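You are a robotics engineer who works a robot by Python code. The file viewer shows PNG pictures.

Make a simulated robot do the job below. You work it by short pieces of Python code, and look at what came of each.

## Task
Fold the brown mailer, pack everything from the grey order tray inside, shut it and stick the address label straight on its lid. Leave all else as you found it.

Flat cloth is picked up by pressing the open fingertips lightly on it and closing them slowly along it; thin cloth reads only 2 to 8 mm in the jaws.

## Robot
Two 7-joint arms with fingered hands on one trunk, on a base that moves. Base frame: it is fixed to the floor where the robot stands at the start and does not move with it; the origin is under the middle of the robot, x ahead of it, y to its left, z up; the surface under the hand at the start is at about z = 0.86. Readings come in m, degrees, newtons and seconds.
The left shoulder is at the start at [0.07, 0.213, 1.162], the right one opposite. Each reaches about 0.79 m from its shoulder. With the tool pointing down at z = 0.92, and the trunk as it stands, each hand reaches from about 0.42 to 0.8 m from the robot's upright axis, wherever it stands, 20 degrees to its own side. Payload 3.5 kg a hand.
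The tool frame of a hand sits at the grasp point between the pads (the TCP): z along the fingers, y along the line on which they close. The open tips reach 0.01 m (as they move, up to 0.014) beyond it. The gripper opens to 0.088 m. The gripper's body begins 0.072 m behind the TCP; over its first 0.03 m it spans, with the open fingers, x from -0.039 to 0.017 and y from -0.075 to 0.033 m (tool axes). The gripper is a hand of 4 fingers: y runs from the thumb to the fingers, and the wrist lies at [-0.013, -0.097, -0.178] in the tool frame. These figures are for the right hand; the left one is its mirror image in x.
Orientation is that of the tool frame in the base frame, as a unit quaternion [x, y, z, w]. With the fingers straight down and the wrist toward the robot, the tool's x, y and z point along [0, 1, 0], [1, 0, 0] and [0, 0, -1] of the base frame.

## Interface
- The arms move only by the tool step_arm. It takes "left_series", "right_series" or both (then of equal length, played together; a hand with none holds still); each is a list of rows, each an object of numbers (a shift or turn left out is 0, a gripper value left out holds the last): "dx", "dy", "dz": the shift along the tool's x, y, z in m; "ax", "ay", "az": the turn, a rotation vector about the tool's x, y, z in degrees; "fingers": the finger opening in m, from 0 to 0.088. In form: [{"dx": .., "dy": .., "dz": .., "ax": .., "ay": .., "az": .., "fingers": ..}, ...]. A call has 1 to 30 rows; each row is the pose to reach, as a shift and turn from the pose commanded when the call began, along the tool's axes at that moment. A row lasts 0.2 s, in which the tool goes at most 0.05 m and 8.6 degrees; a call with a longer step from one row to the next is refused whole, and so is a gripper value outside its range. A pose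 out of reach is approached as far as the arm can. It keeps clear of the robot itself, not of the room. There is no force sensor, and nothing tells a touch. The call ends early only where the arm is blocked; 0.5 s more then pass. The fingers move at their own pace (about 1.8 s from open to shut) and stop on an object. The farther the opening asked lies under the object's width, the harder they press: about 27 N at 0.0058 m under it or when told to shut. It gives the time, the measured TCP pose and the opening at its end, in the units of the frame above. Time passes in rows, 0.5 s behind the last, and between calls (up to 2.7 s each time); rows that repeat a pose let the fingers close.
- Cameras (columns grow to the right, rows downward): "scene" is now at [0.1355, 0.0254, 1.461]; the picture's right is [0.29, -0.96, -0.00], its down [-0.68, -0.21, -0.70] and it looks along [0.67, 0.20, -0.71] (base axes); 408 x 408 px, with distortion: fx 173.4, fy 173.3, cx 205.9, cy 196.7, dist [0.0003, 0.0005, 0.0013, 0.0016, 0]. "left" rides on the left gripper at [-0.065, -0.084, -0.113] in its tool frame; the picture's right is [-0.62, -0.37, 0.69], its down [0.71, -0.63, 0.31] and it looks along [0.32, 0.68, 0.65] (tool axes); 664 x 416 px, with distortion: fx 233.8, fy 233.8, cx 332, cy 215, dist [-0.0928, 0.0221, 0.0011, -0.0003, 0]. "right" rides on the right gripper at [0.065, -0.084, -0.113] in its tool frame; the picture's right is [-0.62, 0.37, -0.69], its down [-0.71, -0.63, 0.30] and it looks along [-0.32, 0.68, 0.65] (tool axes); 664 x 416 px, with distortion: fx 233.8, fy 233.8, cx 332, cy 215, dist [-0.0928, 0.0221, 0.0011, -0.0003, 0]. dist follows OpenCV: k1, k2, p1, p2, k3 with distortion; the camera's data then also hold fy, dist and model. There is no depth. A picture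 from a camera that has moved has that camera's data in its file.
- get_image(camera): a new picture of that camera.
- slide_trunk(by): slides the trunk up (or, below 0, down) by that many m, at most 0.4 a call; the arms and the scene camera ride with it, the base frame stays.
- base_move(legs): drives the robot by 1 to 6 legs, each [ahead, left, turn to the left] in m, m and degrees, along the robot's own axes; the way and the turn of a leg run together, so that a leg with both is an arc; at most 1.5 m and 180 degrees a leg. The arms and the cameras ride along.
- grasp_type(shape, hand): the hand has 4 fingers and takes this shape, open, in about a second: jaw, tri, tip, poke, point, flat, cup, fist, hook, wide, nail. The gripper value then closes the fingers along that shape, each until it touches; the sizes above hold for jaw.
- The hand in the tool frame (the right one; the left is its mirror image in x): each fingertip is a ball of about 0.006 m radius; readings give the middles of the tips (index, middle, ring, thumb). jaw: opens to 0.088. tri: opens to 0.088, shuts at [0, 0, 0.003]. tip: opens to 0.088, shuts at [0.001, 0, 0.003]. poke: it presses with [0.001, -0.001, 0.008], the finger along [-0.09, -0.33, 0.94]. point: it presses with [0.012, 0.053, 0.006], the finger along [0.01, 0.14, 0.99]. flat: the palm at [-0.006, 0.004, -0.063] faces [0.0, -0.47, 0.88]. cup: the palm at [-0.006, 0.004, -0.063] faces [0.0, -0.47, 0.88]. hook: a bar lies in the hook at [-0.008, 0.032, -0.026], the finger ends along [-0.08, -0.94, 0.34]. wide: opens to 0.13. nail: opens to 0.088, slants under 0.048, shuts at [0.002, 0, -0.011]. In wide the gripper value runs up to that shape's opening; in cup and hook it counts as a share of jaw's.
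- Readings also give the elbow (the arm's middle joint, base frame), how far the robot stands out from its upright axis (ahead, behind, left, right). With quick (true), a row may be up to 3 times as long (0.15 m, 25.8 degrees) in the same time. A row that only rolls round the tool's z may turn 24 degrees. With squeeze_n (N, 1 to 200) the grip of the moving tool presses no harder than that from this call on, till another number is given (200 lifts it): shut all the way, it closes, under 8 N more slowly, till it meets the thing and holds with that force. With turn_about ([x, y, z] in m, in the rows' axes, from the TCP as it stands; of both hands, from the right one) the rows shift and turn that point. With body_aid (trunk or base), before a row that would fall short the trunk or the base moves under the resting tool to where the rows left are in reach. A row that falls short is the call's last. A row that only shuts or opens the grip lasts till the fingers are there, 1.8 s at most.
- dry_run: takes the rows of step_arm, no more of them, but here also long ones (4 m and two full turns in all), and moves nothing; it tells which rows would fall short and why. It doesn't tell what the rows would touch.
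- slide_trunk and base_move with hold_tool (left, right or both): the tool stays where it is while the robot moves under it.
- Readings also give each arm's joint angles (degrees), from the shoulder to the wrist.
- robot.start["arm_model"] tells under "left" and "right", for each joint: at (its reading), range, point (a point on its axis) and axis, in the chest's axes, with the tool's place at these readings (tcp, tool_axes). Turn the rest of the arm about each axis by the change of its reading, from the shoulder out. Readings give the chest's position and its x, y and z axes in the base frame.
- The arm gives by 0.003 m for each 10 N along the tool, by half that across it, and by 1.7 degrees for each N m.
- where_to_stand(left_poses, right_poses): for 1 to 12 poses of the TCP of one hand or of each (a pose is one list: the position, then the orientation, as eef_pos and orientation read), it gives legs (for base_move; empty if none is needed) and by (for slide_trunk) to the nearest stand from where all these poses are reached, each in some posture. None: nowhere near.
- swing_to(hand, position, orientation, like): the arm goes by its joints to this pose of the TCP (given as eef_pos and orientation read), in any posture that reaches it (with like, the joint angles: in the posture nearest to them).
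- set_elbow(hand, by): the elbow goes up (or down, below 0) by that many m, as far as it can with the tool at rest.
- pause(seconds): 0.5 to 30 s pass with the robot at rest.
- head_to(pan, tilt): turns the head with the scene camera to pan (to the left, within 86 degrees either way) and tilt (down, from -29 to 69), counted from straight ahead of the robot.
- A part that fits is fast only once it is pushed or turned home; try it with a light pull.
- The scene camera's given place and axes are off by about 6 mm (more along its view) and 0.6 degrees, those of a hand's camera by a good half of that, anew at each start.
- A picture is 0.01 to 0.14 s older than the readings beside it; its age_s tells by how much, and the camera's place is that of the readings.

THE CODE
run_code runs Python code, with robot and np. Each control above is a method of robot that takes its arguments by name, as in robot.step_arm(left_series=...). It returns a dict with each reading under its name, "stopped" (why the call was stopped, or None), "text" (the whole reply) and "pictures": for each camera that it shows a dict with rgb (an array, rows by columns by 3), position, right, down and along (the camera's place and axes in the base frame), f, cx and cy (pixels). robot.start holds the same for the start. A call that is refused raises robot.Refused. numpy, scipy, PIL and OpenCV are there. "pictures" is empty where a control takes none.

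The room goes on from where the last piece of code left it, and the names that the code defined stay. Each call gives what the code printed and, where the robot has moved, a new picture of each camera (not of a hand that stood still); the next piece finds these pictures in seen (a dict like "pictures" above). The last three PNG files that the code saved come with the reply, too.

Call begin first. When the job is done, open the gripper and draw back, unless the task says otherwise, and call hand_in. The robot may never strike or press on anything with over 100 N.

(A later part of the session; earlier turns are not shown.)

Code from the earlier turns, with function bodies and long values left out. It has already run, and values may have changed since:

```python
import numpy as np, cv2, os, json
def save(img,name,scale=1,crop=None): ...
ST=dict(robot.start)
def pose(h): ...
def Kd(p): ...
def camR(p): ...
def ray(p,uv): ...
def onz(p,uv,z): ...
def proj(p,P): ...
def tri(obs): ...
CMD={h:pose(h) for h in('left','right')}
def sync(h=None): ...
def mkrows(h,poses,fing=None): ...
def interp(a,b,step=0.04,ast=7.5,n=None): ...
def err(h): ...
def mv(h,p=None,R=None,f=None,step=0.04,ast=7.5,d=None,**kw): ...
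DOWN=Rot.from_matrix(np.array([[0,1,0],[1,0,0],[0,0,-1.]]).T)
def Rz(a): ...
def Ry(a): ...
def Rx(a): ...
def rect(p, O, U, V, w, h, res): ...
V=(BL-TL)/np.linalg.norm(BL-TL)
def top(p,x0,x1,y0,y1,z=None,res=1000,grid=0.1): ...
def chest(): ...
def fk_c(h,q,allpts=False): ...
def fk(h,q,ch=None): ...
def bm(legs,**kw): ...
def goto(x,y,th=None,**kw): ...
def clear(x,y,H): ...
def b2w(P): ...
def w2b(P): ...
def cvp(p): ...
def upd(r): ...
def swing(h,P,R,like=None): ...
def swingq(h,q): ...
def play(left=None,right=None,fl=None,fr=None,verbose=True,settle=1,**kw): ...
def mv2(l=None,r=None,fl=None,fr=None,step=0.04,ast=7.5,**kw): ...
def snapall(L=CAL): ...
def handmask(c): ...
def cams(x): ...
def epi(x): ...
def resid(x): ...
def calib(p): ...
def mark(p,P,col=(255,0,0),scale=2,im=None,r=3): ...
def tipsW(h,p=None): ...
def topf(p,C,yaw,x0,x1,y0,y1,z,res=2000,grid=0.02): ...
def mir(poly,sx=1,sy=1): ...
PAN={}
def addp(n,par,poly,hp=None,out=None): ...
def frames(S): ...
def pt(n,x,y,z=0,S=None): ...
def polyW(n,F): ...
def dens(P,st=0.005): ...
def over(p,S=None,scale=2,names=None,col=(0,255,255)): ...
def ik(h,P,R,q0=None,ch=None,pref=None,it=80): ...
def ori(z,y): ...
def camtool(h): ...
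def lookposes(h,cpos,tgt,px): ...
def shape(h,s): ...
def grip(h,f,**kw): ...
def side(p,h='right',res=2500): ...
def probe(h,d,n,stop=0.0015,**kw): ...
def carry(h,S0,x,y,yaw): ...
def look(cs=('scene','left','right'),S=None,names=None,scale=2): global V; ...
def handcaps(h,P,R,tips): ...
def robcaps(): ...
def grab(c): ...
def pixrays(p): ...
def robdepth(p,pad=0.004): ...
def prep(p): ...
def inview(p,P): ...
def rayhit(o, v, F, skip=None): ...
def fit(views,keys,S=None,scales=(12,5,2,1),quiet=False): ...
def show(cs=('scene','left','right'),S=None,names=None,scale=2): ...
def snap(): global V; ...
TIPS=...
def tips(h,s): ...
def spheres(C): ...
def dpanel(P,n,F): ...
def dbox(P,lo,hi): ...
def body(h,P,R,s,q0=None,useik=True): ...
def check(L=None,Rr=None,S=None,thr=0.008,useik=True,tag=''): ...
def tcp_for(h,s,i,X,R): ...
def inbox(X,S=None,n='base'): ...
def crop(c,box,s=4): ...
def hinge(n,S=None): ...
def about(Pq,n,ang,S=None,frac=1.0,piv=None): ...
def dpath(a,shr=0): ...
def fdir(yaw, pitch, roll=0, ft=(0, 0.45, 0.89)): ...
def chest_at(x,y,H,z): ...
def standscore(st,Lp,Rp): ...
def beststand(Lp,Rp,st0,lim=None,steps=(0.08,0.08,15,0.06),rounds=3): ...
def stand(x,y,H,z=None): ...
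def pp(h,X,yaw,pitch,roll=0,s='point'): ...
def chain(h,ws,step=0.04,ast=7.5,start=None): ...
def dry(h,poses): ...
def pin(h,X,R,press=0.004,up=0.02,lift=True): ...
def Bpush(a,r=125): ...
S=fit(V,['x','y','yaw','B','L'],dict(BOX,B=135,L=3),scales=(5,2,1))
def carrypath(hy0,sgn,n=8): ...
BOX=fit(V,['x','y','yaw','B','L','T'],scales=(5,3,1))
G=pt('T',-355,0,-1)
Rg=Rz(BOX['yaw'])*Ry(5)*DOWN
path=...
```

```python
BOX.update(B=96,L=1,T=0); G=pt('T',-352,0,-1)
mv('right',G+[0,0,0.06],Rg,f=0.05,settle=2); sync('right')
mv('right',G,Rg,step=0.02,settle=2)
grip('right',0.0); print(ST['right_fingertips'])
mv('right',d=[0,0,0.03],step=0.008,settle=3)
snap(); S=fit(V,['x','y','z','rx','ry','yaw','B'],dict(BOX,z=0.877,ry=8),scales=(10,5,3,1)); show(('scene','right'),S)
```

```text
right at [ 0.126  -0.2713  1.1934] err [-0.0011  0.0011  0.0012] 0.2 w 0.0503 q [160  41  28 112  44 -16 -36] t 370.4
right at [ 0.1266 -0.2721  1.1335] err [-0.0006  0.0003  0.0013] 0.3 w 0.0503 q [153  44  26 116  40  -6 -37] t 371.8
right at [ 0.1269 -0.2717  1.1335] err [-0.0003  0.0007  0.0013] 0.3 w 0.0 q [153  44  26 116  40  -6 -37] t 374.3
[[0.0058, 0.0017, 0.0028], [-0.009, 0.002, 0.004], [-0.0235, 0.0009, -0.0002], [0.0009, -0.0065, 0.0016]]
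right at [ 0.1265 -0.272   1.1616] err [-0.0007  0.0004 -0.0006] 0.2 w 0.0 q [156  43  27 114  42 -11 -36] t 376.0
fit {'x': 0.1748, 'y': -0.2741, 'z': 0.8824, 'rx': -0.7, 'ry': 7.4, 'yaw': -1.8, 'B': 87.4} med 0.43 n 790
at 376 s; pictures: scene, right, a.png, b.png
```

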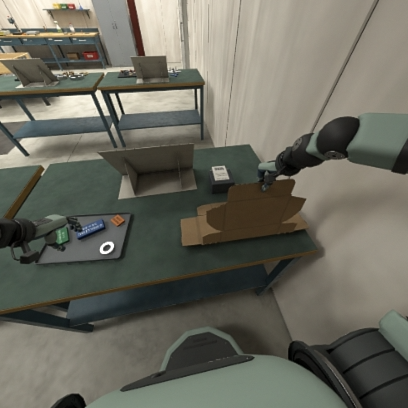

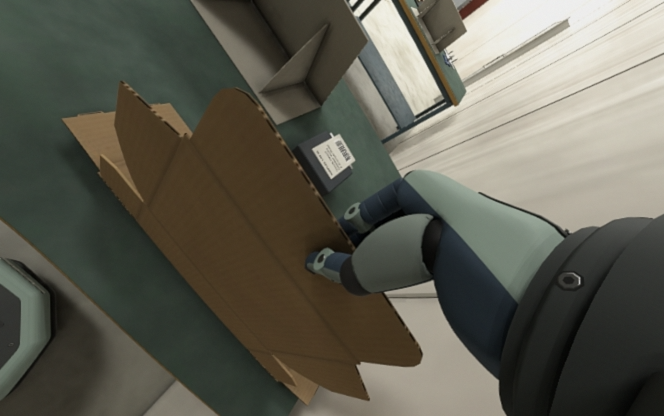

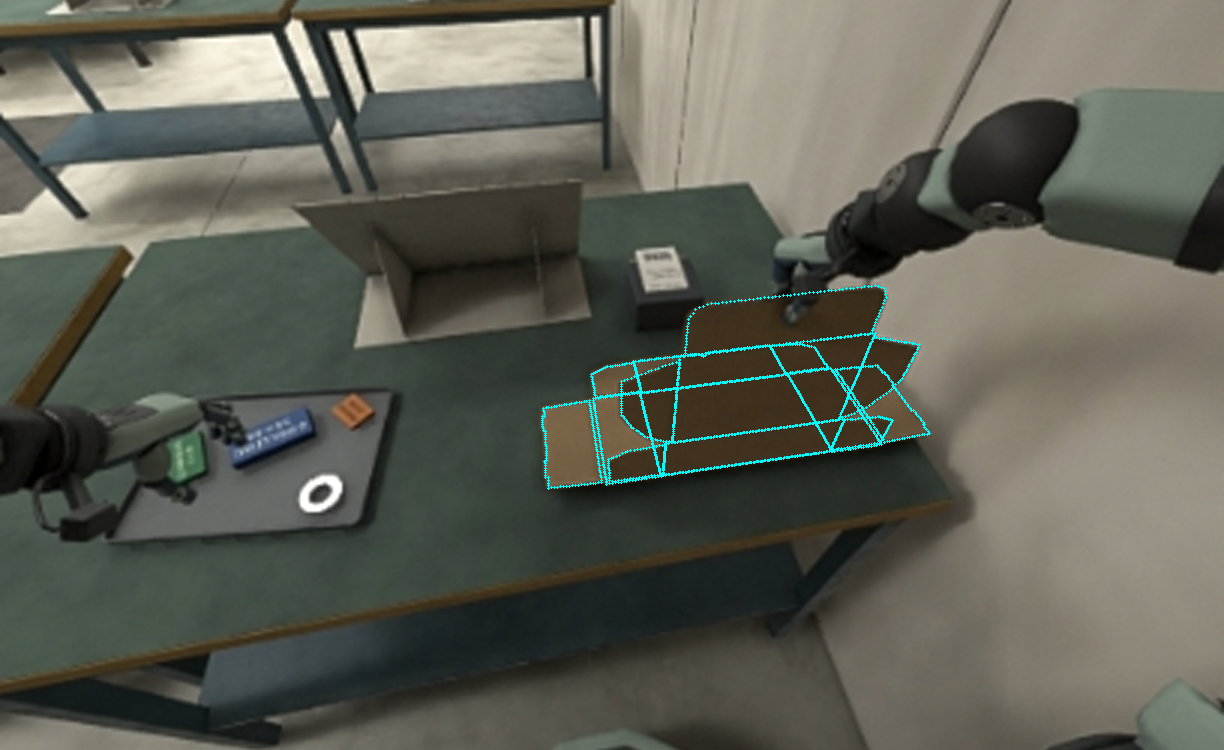

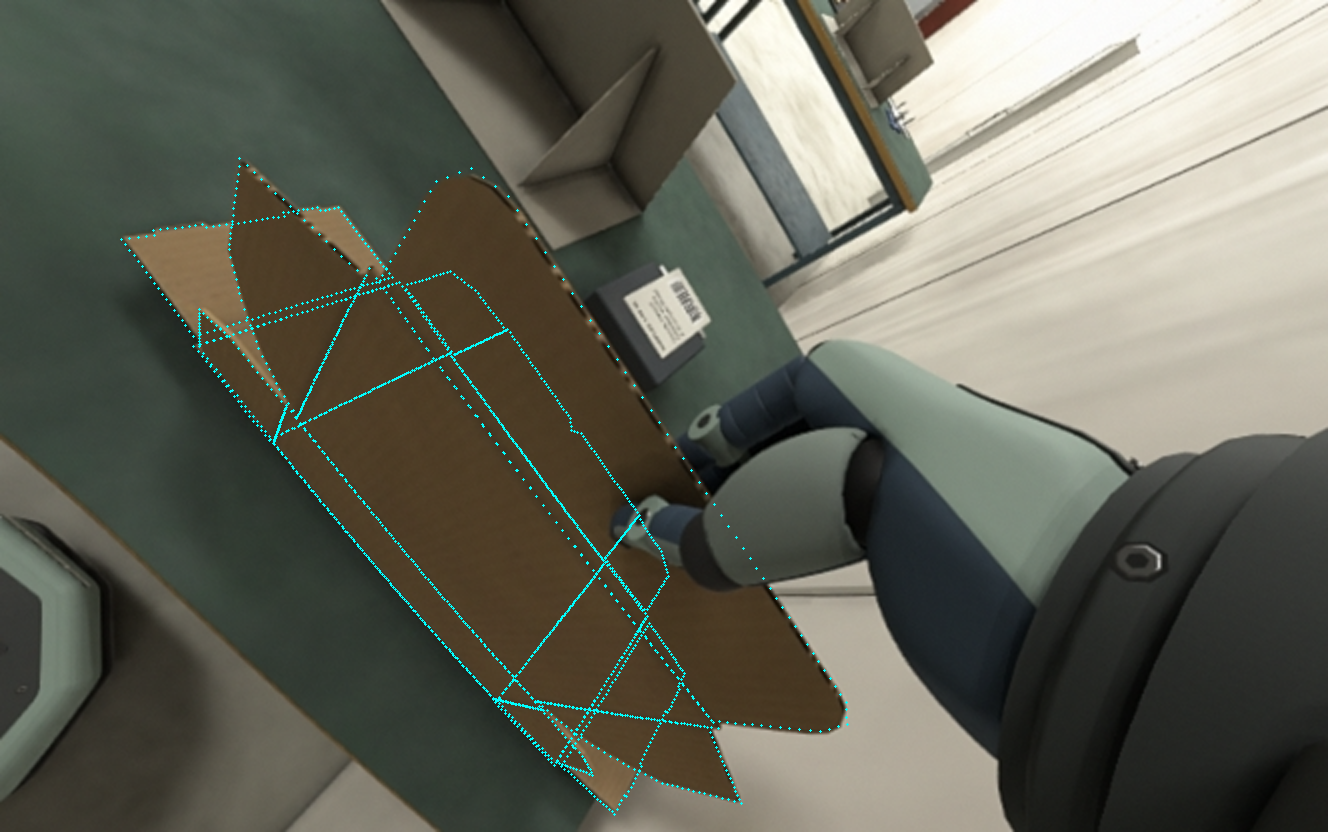

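```python
Zc=CMD['right'][0][2]+0.04
play(right=chain('right',[(np.array([0.12,-0.25,Zc]),Rg),(np.array([0.075,-0.06,Zc]),Rg)],0.015),settle=4)
S.update(x=S['x']-0.055,y=S['y']+0.21,z=S['z']+0.035)
snap(); S=fit(V,['x','y','z','rx','ry','yaw','B'],S,scales=(10,5,3,1)); show(('scene',),S)
F=frames(S); print('lowest',min(polyW(n,F)[:,2].min() for n in PAN))
Pc,Rc=CMD['right']; c0=np.array([S['x'],S['y'],Zc])
def turnpose(a,c=(0.11,-0.05)): return np.array([c[0],c[1],Zc])+Rz(a).apply(Pc-c0),Rz(a)*Rc
print(dry('right',[turnpose(a) for a in range(10,191,10)]))
```

```text
right at [ 0.0758 -0.0593  1.2011] err [ 0.0008  0.0007 -0.0011] 0.3 w 0.0 q [156  14  51 119  45 -16   2] t 381.1
fit {'x': 0.1035, 'y': -0.0733, 'z': 0.9098, 'rx': -2.5, 'ry': 16.2, 'yaw': -5.6, 'B': 82.3} med 0.5 n 778
lowest 0.8606533369558798
right hand would fall short: row 19 (row 19: the arm would meet the robot's body; short by 0.002 m and 100.0 degrees; another posture of the arm reaches the last pose; with body_aid the robot looks for a place from which the rows are in reach)
at 381 s; pictures: scene, right, a.png
```

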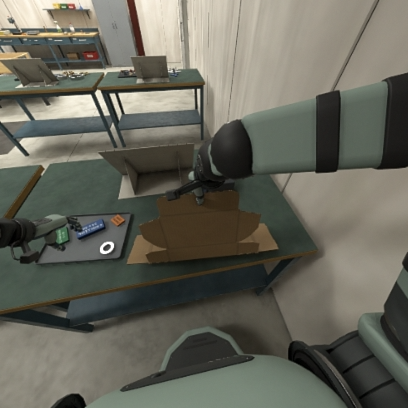

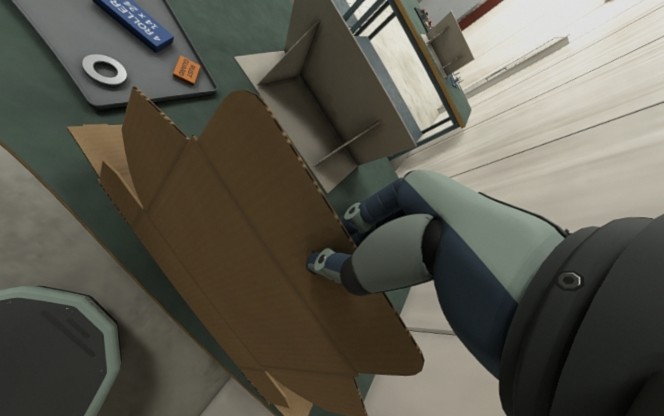

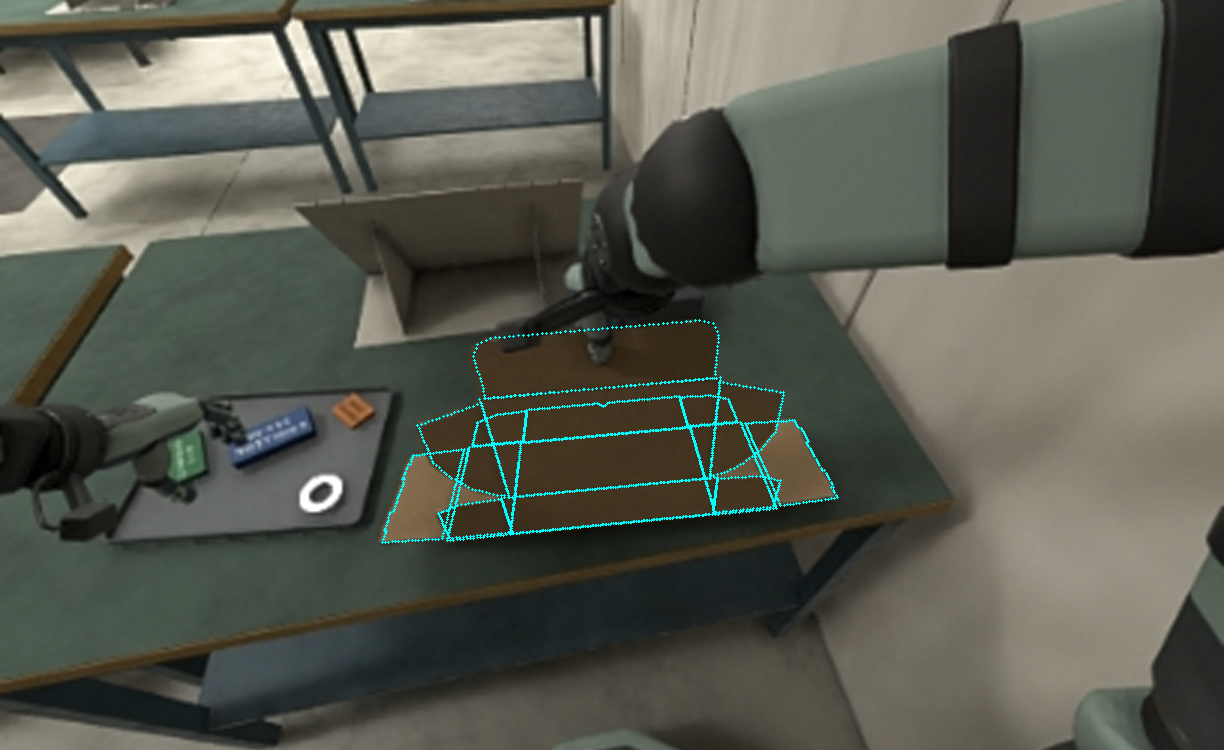

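```python
Zc+=0.035; c0[2]=Zc; Pc=Pc+[0,0,0.035]
print(dry('right',[turnpose(a,(0.09,-0.04)) for a in range(0,181,10)]))
r=play(right=chain('right',[turnpose(0,(0.09,-0.04))],0.012)+[turnpose(a,(0.09,-0.04)) for a in np.arange(3,91,3.5)],settle=2); print(ST['stands out'],ST['right_elbow'])
print(dry('right',[turnpose(a,(0.09,-0.04)) for a in range(100,181,10)]))
```

```text
every row is in reach
right at [ 0.0775 -0.0695  1.2362] err [ 0.0006 -0.0008 -0.001 ] 0.3 w 0.0 q [147  24  43  97  15 -58 -86] t 388.2
[0.522, 0.265, 0.57, 0.386] [-0.1314 -0.3202  1.49  ]
every row is in reach
at 388 s; pictures: scene, right
```

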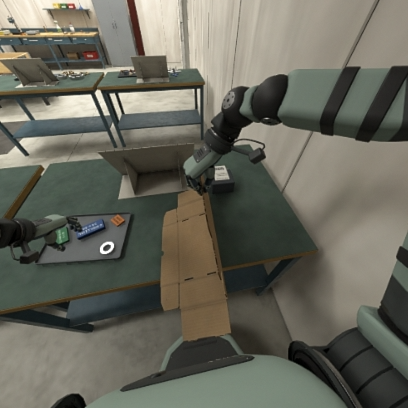

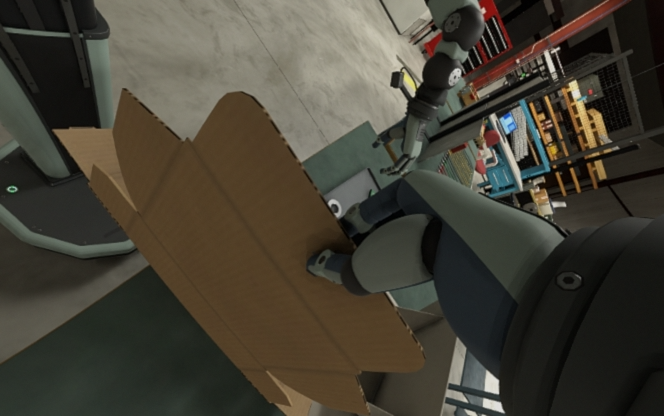

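```python
r=play(right=[turnpose(a,(0.09,-0.04)) for a in np.linspace(91,180,27)],settle=4); print(ST['stands out'],ST['right_elbow'])
S0=dict(S); S=dict(S0,x=0.095,y=-0.04,z=S0['z']+0.03,yaw=S0['yaw']+180,ry=18)
snap(); S=fit(V,['x','y','z','rx','ry','yaw','B'],S,scales=(10,5,3,1)); show(('scene',),S)
F=frames(S); print('lowest',min(polyW(n,F)[:,2].min() for n in PAN), polyW('base',F))
```

```text
right at [ 0.1189 -0.0523  1.2369] err [ 0.0004  0.001  -0.0003] 0.5 w 0.0 q [ 131   -6   29   53  -21 -112 -138] t 394.6
[0.626, 0.265, 0.571, 0.269] [-0.0591 -0.1756  1.4348]
fit {'x': 0.0978, 'y': -0.046, 'z': 0.9368, 'rx': -1.5, 'ry': 21.7, 'yaw': 176.0, 'B': 77.9} med 0.44 n 830
lowest 0.8762414127445467 [[ 0.1803  0.0732  0.9696]
 [ 0.033   0.0851  0.9107]
 [ 0.0154 -0.1652  0.904 ]
 [ 0.1626 -0.1771  0.9629]]
at 395 s; pictures: scene, right, a.png
```

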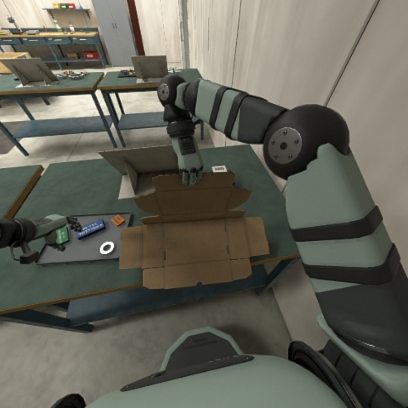

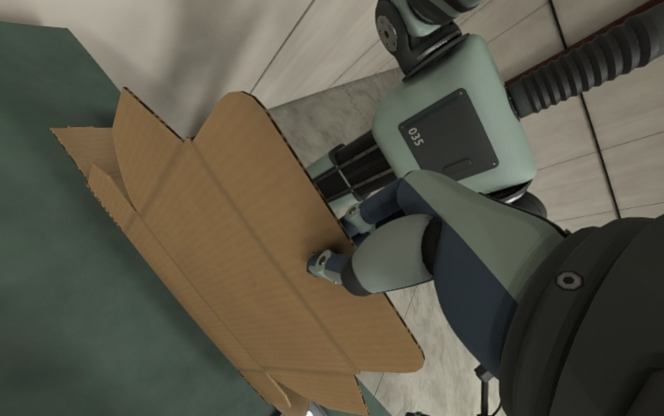

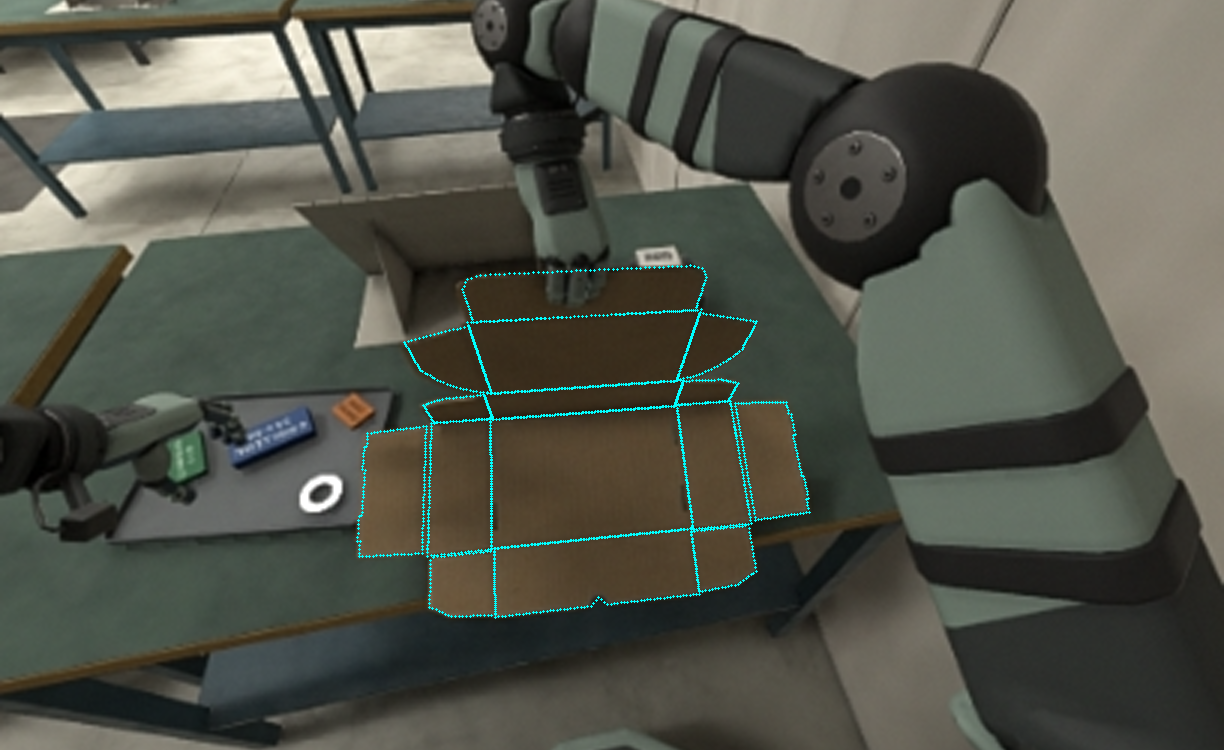

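```python
P,R=CMD['right']
ws=[(P+[0.012,-0.005,-0.03],Rz(3)*R),(np.array([0.166,P[1]-0.005,1.134]),Rz(3)*R)]
print(dry('right',ws))
r=play(right=chain('right',ws,0.007),settle=3)
snap(); S=fit(V,['x','y','z','ry','yaw','B'],dict(BOX,x=0.115,y=-0.05,yaw=179),scales=(10,5,3,1))
if r['ok'] and S['x']>0.08:
    grip('right',0.05); mv('right',d=[0,0,0.06],step=0.015)
    snap(); BOX=fit(V,['x','y','yaw','B'],dict(S,z=0.8615,ry=0),scales=(10,5,3,1)); show(('scene',))
```

```text
every row is in reach
right at [ 0.1666 -0.0552  1.134 ] err [0.0006 0.0031 0.    ] 0.2 w 0.0 q [ 112  -11   20   36  -25 -111 -144] t 398.7
fit {'x': 0.1144, 'y': -0.0541, 'z': 0.8638, 'ry': 0.2, 'yaw': 179.1, 'B': 93.9} med 0.46 n 768
right at [ 0.1659 -0.0578  1.133 ] err [-0.0001  0.0005 -0.001 ] 0.5 w 0.0496 q [ 113  -11   19   37  -26 -110 -144] t 401.5
right at [ 0.1653 -0.0581  1.1937] err [-0.0007  0.0002 -0.0003] 0.4 w 0.0496 q [ 120  -13   19   36  -10 -115 -158] t 403.1
fit {'x': 0.1117, 'y': -0.0519, 'yaw': 178.7, 'B': 93.9} med 0.49 n 828
at 403 s; pictures: scene, right, a.png
```

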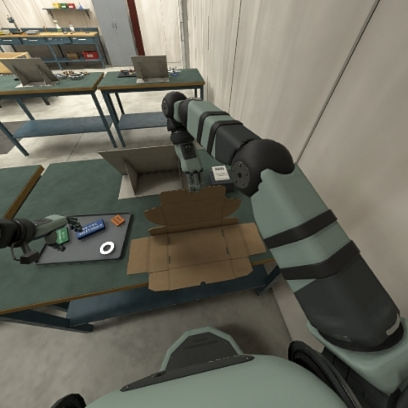

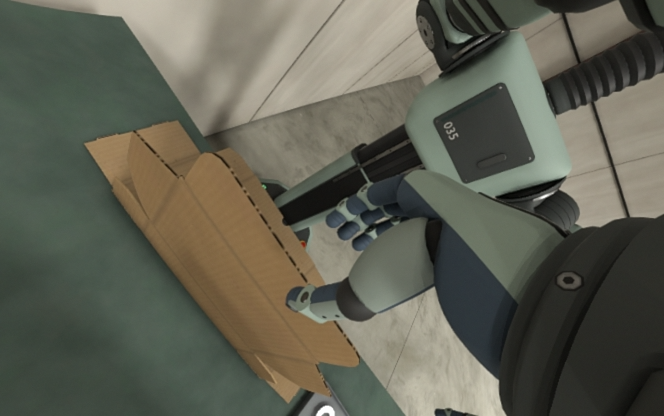

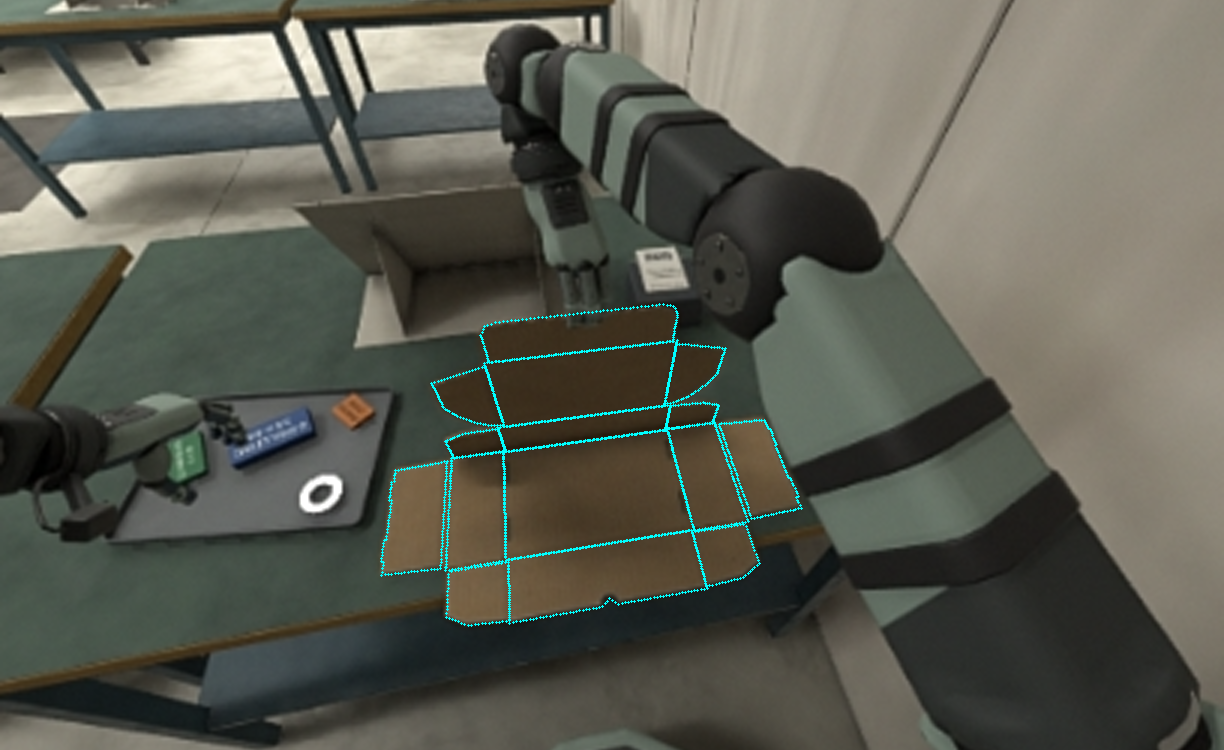

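```python
P,R=CMD['right']
ps=chain('right',[(np.array([0.10,-0.08,1.225]),R)],0.02); 
ps+= [(np.array([0.10,-0.08,1.225])+np.array([-0.02,-0.08,0])*a/190,Rz(-a)*R) for a in np.linspace(0,190,28)[1:]]
r=play(right=ps); print(ST['stands out'])
mv('right',[0.03,-0.2,1.10],DOWN); sync()
shape('right','nail'); grip('right',0.047); print(ST['right_fingertips'])
TIPS['nail']=[list(t) for t in ST['right_fingertips']]
def Fpush(a,r=66,yb=30):
    S=dict(BOX,F=a); pitch=np.interp(a,[0,45,90,140],[30,15,5,5])
    R=Rz(BOX['yaw']-180+10)*Ry(-pitch)*DOWN; X=pt('F',79.5+r,yb,-9.5,S); return tcp_for('right','nail',3,X,R),R
Rl=Rz(BOX['yaw']-180-88)*Ry(1)*DOWN; HOLD=(pt('base',-8,-145,8.5),Rl,0.088)
for a in(-6,0,20,45,70,90,115,135): check(HOLD,(*Fpush(a),'nail'),dict(BOX,F=max(a,0)),tag=a,useik=False)
print(beststand([HOLD[:2]],[Fpush(a) for a in(-6,20,60,135)],(-0.48,0.05,0,1.15)))
```

```text
right at [ 0.0795 -0.1605  1.224 ] err [-0.0005 -0.0005 -0.001 ] 0.1 w 0.0496 q [157  32  51 121  58 -16  -8] t 410.9
[0.521, 0.265, 0.571, 0.422]
MSG ['right hand out of reach, approached as far as the arm can: row 4 (row 4: joint 4 at its end (1 is at the shoulder); short by 0.011 m and 1.0 degrees)']
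STOPPED: None
right err (array([0.0057, 0.0034, 0.0086]), np.float64(0.7979009259853018))
right at [ 0.0357 -0.1966  1.1086] err [0. 0. 0.] 0.0 w 0.0496 q [143  44  52 144  64  13   2] t 412.1
right at [ 0.0338 -0.1958  1.1093] err [-0.0019  0.0008  0.0007] 0.1 w 0.047 q [143  44  52 144  64  13   2] t 414.7
[[-0.0001, 0.0299, -0.0109], [-0.008, -0.0032, -0.0401], [-0.0212, -0.0055, -0.0473], [0.0012, -0.0292, -0.0112]]
-6 L i2-base:-2 m2-base:-2 r2-base:1 t2-Sm:-1 t2-Rm:2 t2-Im:7 i2-table:0 m2-table:0 r2-table:3 t2-table:2 | R i2-F:6 t2-F:0 | hh i1-i1:135
0 L i2-base:-2 m2-base:-2 r2-base:1 t2-Sm:-1 t2-Rm:2 t2-Im:7 i2-table:0 m2-table:0 r2-table:3 t2-table:2 | R t2-F:-5 | hh i1-i1:136
20 L i2-base:-2 m2-base:-2 r2-base:1 t2-Sm:-1 t2-Rm:2 t2-Im:7 i2-table:0 m2-table:0 r2-table:3 t2-table:2 | R t2-F:-3 | hh i1-i1:133
45 L i2-base:-2 m2-base:-2 r2-base:1 t2-Sm:-1 t2-Rm:2 t2-Im:7 i2-table:0 m2-table:0 r2-table:3 t2-table:2 | R t2-F:-1 | hh i1-i1:125
70 L i2-base:-2 m2-base:-2 r2-base:1 t2-Sm:-1 t2-Rm:2 t2-Im:7 i2-table:0 m2-table:0 r2-table:3 t2-table:2 | R t2-F:-1 | hh i1-i2:118
90 L i2-base:-2 m2-base:-2 r2-base:1 t2-Sm:-1 t2-Rm:2 t2-Im:7 i2-table:0 m2-table:0 r2-table:3 t2-table:2 | R t2-F:-1 | hh i1-i2:112
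115 L i2-base:-2 m2-base:-2 r2-base:1 t2-Sm:-1 t2-Rm:2 t2-Im:7 i2-table:0 m2-table:0 r2-table:3 t2-table:2 | R t2-F:-1 | hh i1-i2:107
135 L i2-base:-2 m2-base:-2 r2-base:1 t2-Sm:-1 t2-Rm:2 t2-Im:7 i2-table:0 m2-table:0 r2-table:3 t2-table:2 | R t2-F:-1 | hh r1-i2:102
(array([ -0.48,   0.05, -15.  ,   1.09]), np.float64(20.904967262725577))
at 415 s; pictures: scene, right
```

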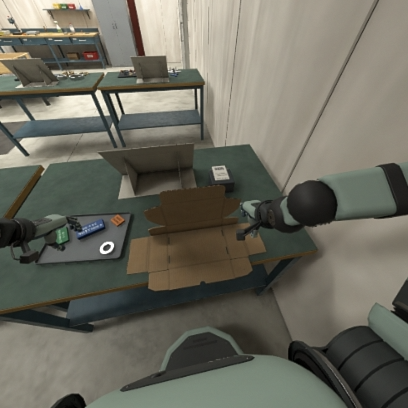

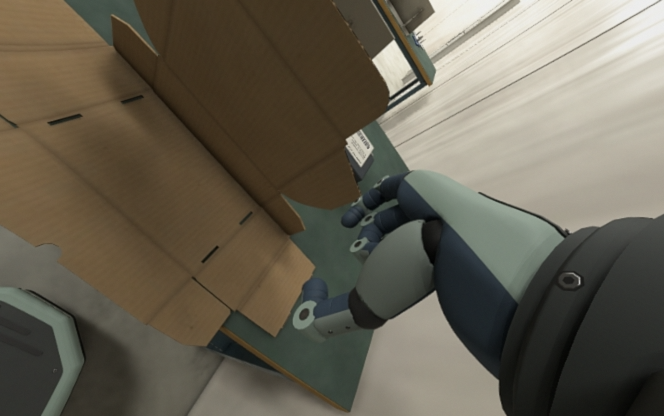

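```python
goto(-0.48,0.05,-15)
mv2((np.array([0.05,0.22,1.20]),Rz(-45)*DOWN),(np.array([-0.02,-0.15,1.20]),Rz(-5)*DOWN),fl=0.088)
upd(robot.slide_trunk(by=-0.16)); sync(); upd(robot.head_to(pan=5,tilt=42))
snap(); BOX=fit(V,['x','y','yaw','B'],scales=(5,3,1))
HOLD=(pt('base',-8,-145,8.5),Rl,0.088)
Pf,Rf=Fpush(-8)
mv2((HOLD[0]+[0,0,0.06],Rl),(Pf+[-0.04,0,0.05],Rf),settle=2); sync()
pin('left',HOLD[0],Rl,0.0045,lift=False)
play(right=chain('right',[(Pf+[-0.035,0,0],Rf),(Pf,Rf)],0.015),settle=2)
snap(); BOX=fit(V,['x','y','yaw'],scales=(3,1)); print(inbox(tipsW('right')))
```

```text
base [np.float64(-0.4787), np.float64(0.0531), -15.4] None [] [0.522, 0.265, 0.569, 0.477] 417.4
left at [0.0488 0.2219 1.1981] err [-0.0012  0.0019 -0.0019] 0.3 w 0.0874 q [155  68  47 112  61 -19 -71] t 418.9
right at [-0.0218 -0.1473  1.2001] err [-0.0018  0.0027  0.0001] 0.3 w 0.0485 q [142  23  62 113  58  -5 -10] t 418.9
fit {'x': 0.1152, 'y': -0.0529, 'yaw': 179.0, 'B': 94.9} med 0.43 n 890
left at [0.126  0.0912 0.932 ] err [ 0.0002 -0.0007  0.002 ] 0.4 w 0.0874 q [ 120   36   45   77   29  -45 -103] t 425.3
right at [-0.0392 -0.0768  0.897 ] err [-0.0011 -0.0001 -0.0008] 0.3 w 0.0485 q [117  17  49 134  32  68 -19] t 425.3
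left at [0.1263 0.0917 0.8727] err [ 0.0006 -0.0002  0.0057] 1.3 w 0.0874 q [ 112   37   44   76   23  -40 -104] t 427.6
right at [ 0.0009 -0.0775  0.8503] err [-0.001  -0.0007  0.0025] 0.2 w 0.0485 q [118   2  28 122  -1  65 -29] t 430.2
fit {'x': 0.1143, 'y': -0.0509, 'yaw': 178.9} med 0.53 n 778
[[ 92.6722  25.3415  13.1393]
 [133.8378  40.7777  21.9588]
 [136.9966  54.7705  27.0177]
 [144.1659  34.1789 -16.9688]]
at 430 s; pictures: scene, right, left
```

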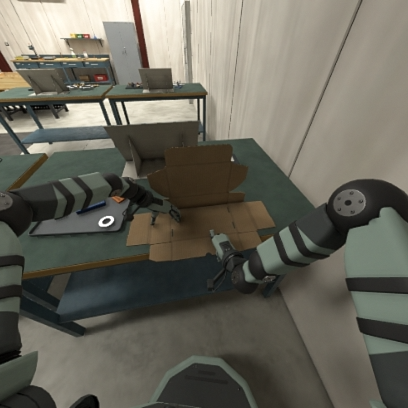

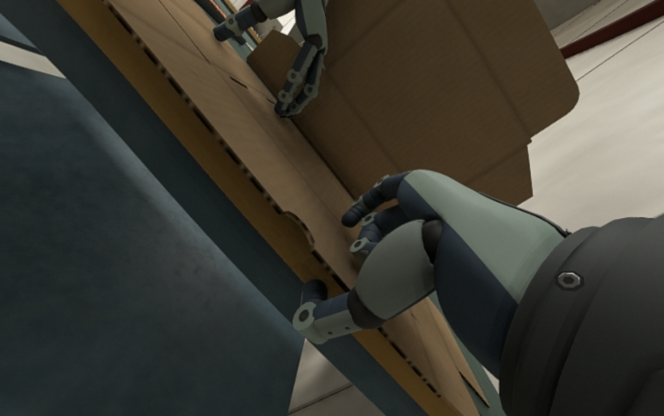

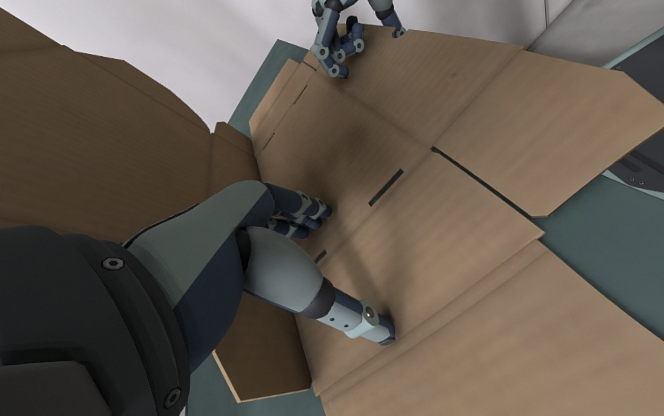

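```python
play(right=[Fpush(a) for a in np.arange(-4,61,4)])
snap(); S=fit(V,['x','y','yaw','F'],dict(BOX,F=58),scales=(6,3,1))
if abs(S['F']-58)<10:
    BOX.update(x=S['x'],y=S['y'],yaw=S['yaw'])
    play(right=[Fpush(a) for a in np.arange(64,131,4)])
    snap(); S=fit(V,['x','y','yaw','F'],dict(BOX,F=127),scales=(6,3,1)); show(('left',),S); os.rename('a.png','c.png')
    play(right=[Fpush(a) for a in np.arange(124,68,-5)])
    snap(); BOX=fit(V,['x','y','yaw','F'],dict(BOX,F=85),scales=(8,3,1)); show(('scene','left'))
```

```text
right at [ 0.0232 -0.076   0.9093] err [-0.0005 -0.001   0.0005] 0.3 w 0.0469 q [128   9  47 113  31  26 -16] t 434.3
fit {'x': 0.1271, 'y': -0.054, 'yaw': 182.7, 'F': 45.1} med 1.48 n 732
at 434 s; pictures: scene, right
```

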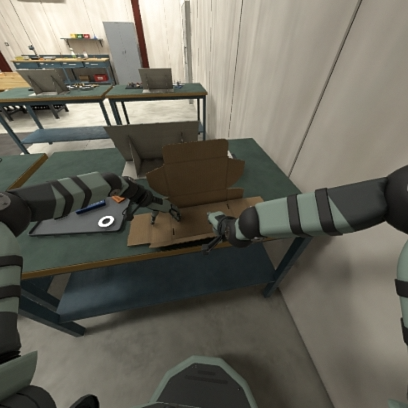

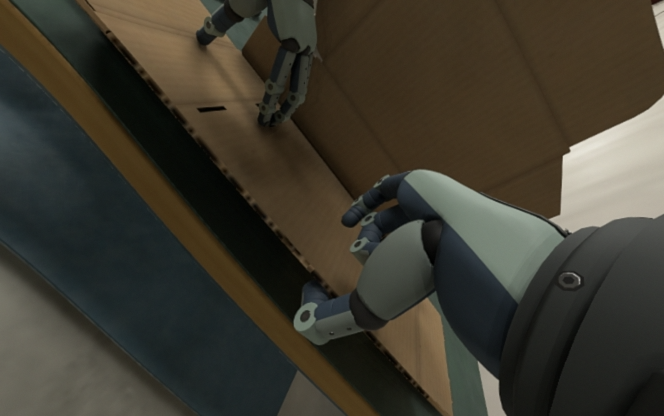

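```python
S=fit(V,['x','y','z','rx','ry','yaw','F','Sm','B'],S,scales=(8,4,2,1)); show(('left','scene'),S); print(inbox(tipsW('right'),S,'F'),err('left'),inbox(tipsW('left'),S))
```

```text
fit {'x': 0.1205, 'y': -0.0564, 'z': 0.8669, 'rx': 1.6, 'ry': -1.4, 'yaw': 181.3, 'F': 43.4, 'Sm': 1.3, 'B': 92.4} med 0.6 n 679
[[113.3812  15.728   46.3305]
 [154.7489  29.2466  35.5313]
 [160.4699  43.0211  38.5153]
 [146.1239  22.7223  -3.8211]] (array([ 0.0018, -0.0014,  0.0081]), np.float64(2.006920542293355)) [[  -4.4398  -97.8067    9.464 ]
 [ -20.0293  -95.7214    9.7225]
 [ -33.2217  -95.5121   12.8172]
 [  -9.8144 -197.4537   12.1353]]
at 434 s; pictures: a.png, b.png
```

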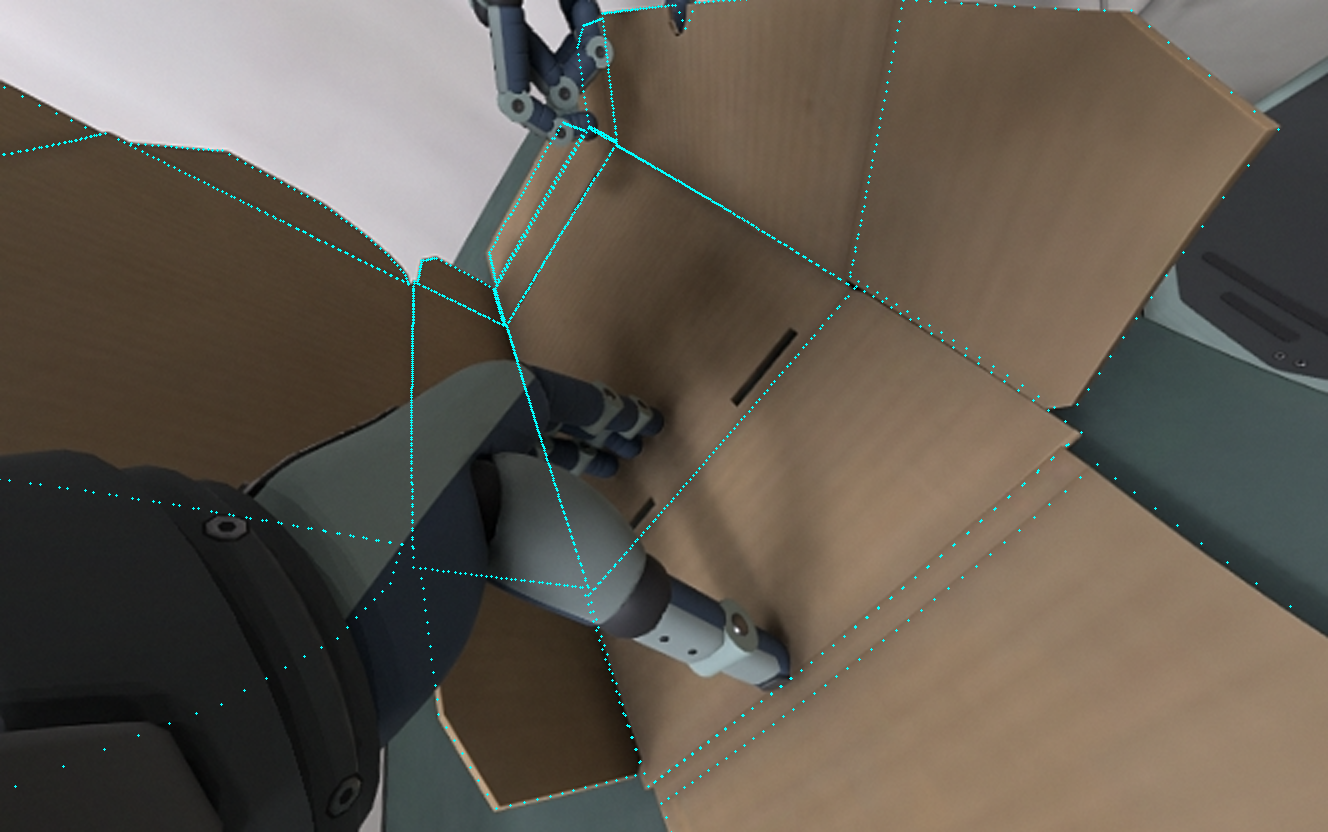

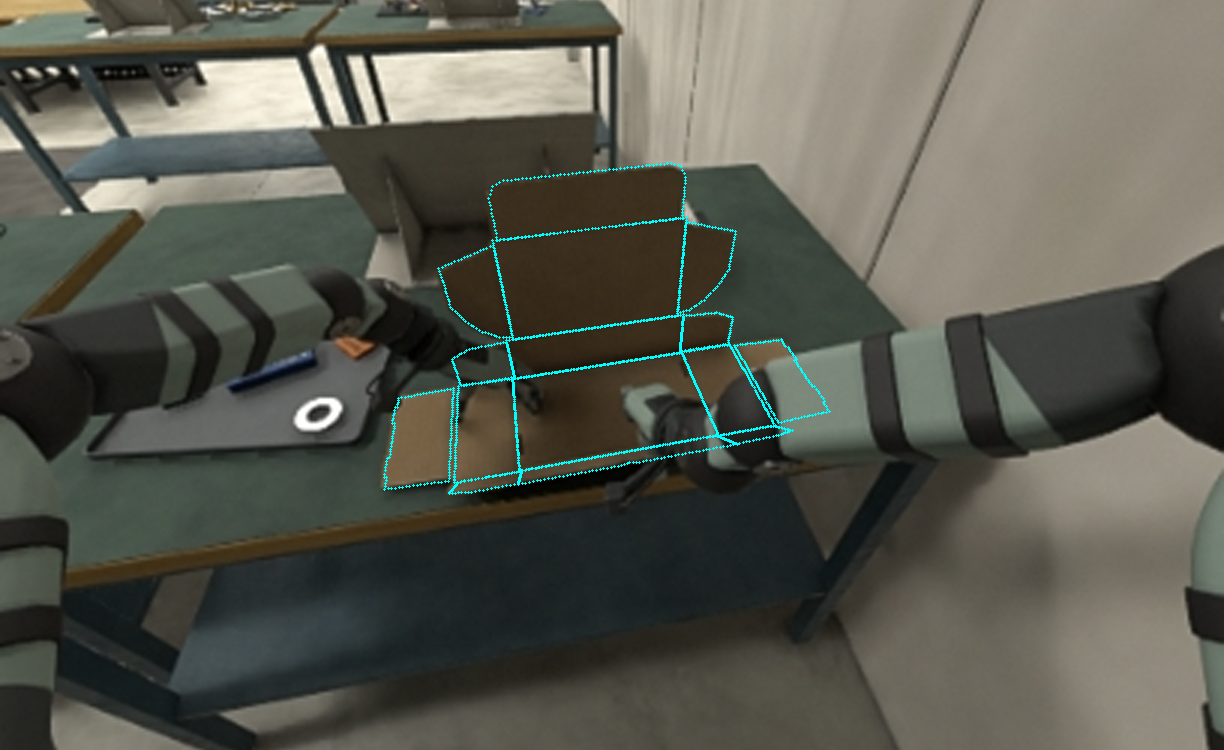

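```python
play(right=[Fpush(a) for a in np.arange(55,9,-5)]); mv('right',d=[-0.03,0,0],verbose=False)
snap(); BOX=fit(V,['x','y','yaw','F','B'],dict(BOX,x=0.12,y=-0.056,yaw=181,F=12),scales=(8,4,2,1))
Rl=Rz(BOX['yaw']-180-88)*Ry(2.5)*DOWN
pin('left',pt('base',2,-100),Rl,0.006)
def Fpush(a,r=66,yb=-24):
    S=dict(BOX,F=a); pitch=np.interp(a,[0,45,90,140],[30,18,10,10])
    R=Rz(BOX['yaw']-180+20)*Ry(-pitch)*DOWN; X=pt('F',79.5+r,yb,-9.5,S); return tcp_for('right','nail',3,X,R),R
for a in(10,45,70,90,115,135): check((*CMD['left'],0.088),(*Fpush(a),'nail'),dict(BOX,F=max(a,0)),tag=a,useik=True)
```

```text
right at [-0.0012 -0.0731  0.8688] err [0.0003 0.0013 0.0021] 0.3 w 0.0481 q [118   9  40 123  19  59 -21] t 437.8
fit {'x': 0.1138, 'y': -0.0545, 'yaw': 180.2, 'F': 12.3, 'B': 92.7} med 0.75 n 848
left at [0.1114 0.0438 0.8727] err [-0.0001 -0.0018  0.0072] 1.3 w 0.0863 q [112  33  48  79  25 -34 -98] t 442.1
10 L q[111, 31, 48, 77, 25, -35, -98]  m54 i2-base:-7 m2-base:-7 r2-base:-5 t2-Sm:-4 i2-table:-6 m2-table:-6 r2-table:-3 t2-table:-1 | R q[120, 2, 33, 120, -4, 54, -37]  m24 t2-F:-4 | hh pi-i1:72
45 L q[111, 31, 48, 77, 25, -35, -98]  m54 i2-base:-7 m2-base:-7 r2-base:-5 t2-Sm:-4 i2-table:-6 m2-table:-6 r2-table:-3 t2-table:-1 | R q[125, 6, 45, 115, 18, 34, -27]  m29 t2-F:-1 | hh pi-i1:52
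70 L q[111, 31, 48, 77, 25, -35, -98]  m54 i2-base:-7 m2-base:-7 r2-base:-5 t2-Sm:-4 i2-table:-6 m2-table:-6 r2-table:-3 t2-table:-1 | R q[125, 6, 48, 108, 22, 23, -27]  m29 t2-F:-1 | hh pi-i2:37
90 L q[111, 31, 48, 77, 25, -35, -98]  m54 i2-base:-7 m2-base:-7 r2-base:-5 t2-Sm:-4 i2-table:-6 m2-table:-6 r2-table:-3 t2-table:-1 | R q[125, 4, 49, 100, 24, 13, -28]  m27 t2-F:-1 | hh pi-i2:22
115 L q[111, 31, 48, 77, 25, -35, -98]  m54 i2-base:-7 m2-base:-7 r2-base:-5 t2-Sm:-4 i2-table:-6 m2-table:-6 r2-table:-3 t2-table:-1 | R q[122, 1, 47, 92, 22, 9, -30]  m24 t2-F:-1 | hh i1-i2:12
135 L q[111, 31, 48, 77, 25, -35, -98]  m54 i2-base:-7 m2-base:-7 r2-base:-5 t2-Sm:-4 i2-table:-6 m2-table:-6 r2-table:-3 t2-table:-1 | R q[119, 0, 46, 86, 21, 7, -32]  m23 t2-F:-1 | hh r1-i2:6
at 442 s; pictures: scene, right, left
```

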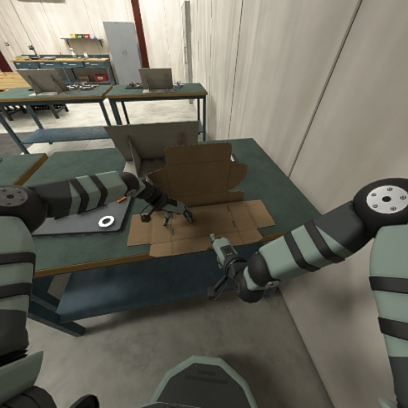

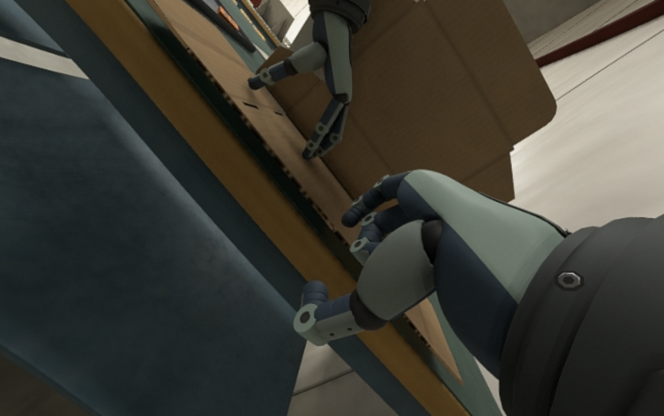

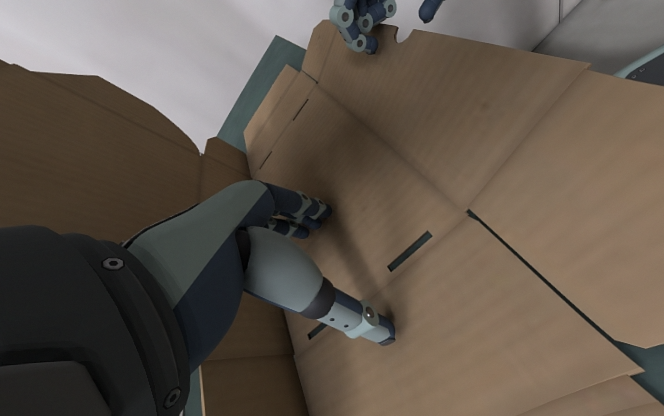

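```python
def Fpush(a,r=65,yb=22):
    S=dict(BOX,F=a); pitch=np.interp(a,[0,45,90,140],[30,18,10,10])
    R=Rz(BOX['yaw']-180+8)*Ry(-pitch)*DOWN; X=pt('F',79.5+r,yb,-9.5,S); return tcp_for('right','nail',3,X,R),R
Pf,Rf=Fpush(2)
play(right=chain('right',[(Pf+[-0.03,0,0],Rf),(Pf,Rf)],0.015),settle=1,verbose=False)
play(right=[Fpush(a) for a in np.arange(6,83,4)])
snap(); S=fit(V,['x','y','yaw','F'],dict(BOX,F=76),scales=(8,3,1)); print(err('left'))
if abs(S['F']-78)<10:
    BOX.update(x=S['x'],y=S['y'],yaw=S['yaw'])
    play(right=[Fpush(a) for a in np.arange(86,131,4)])
    snap(); S=fit(V,['x','y','yaw','F'],dict(BOX,F=125),scales=(6,3,1)); show(('left',),S); os.rename('a.png','c.png')
    play(right=[Fpush(a) for a in np.arange(124,64,-5)])
    snap(); BOX=fit(V,['x','y','yaw','F'],dict(BOX,F=82),scales=(8,3,1)); show(('left',))
```

```text
right at [ 0.0452 -0.0759  0.9215] err [-0.0014 -0.0023  0.0022] 0.5 w 0.0468 q [127   8  47 108  30  22 -17] t 448.4
fit {'x': 0.1206, 'y': -0.0563, 'yaw': 180.8, 'F': 71.7} med 0.53 n 612
(array([ 0.0011, -0.0004,  0.0068]), np.float64(1.6844274929434397))
right at [ 0.1049 -0.0733  0.9139] err [-0.0015  0.002   0.0025] 0.3 w 0.0474 q [122   3  45  90  27  11 -24] t 451.5
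fit {'x': 0.1194, 'y': -0.0559, 'yaw': 180.9, 'F': 128.0} med 0.4 n 696
right at [ 0.04   -0.0757  0.9162] err [-0.0001  0.0005  0.0014] 0.1 w 0.0481 q [127   9  46 111  29  26 -18] t 454.5
fit {'x': 0.1208, 'y': -0.056, 'yaw': 180.5, 'F': 82.7} med 0.79 n 659
at 455 s; pictures: scene, right, c.png, a.png
```

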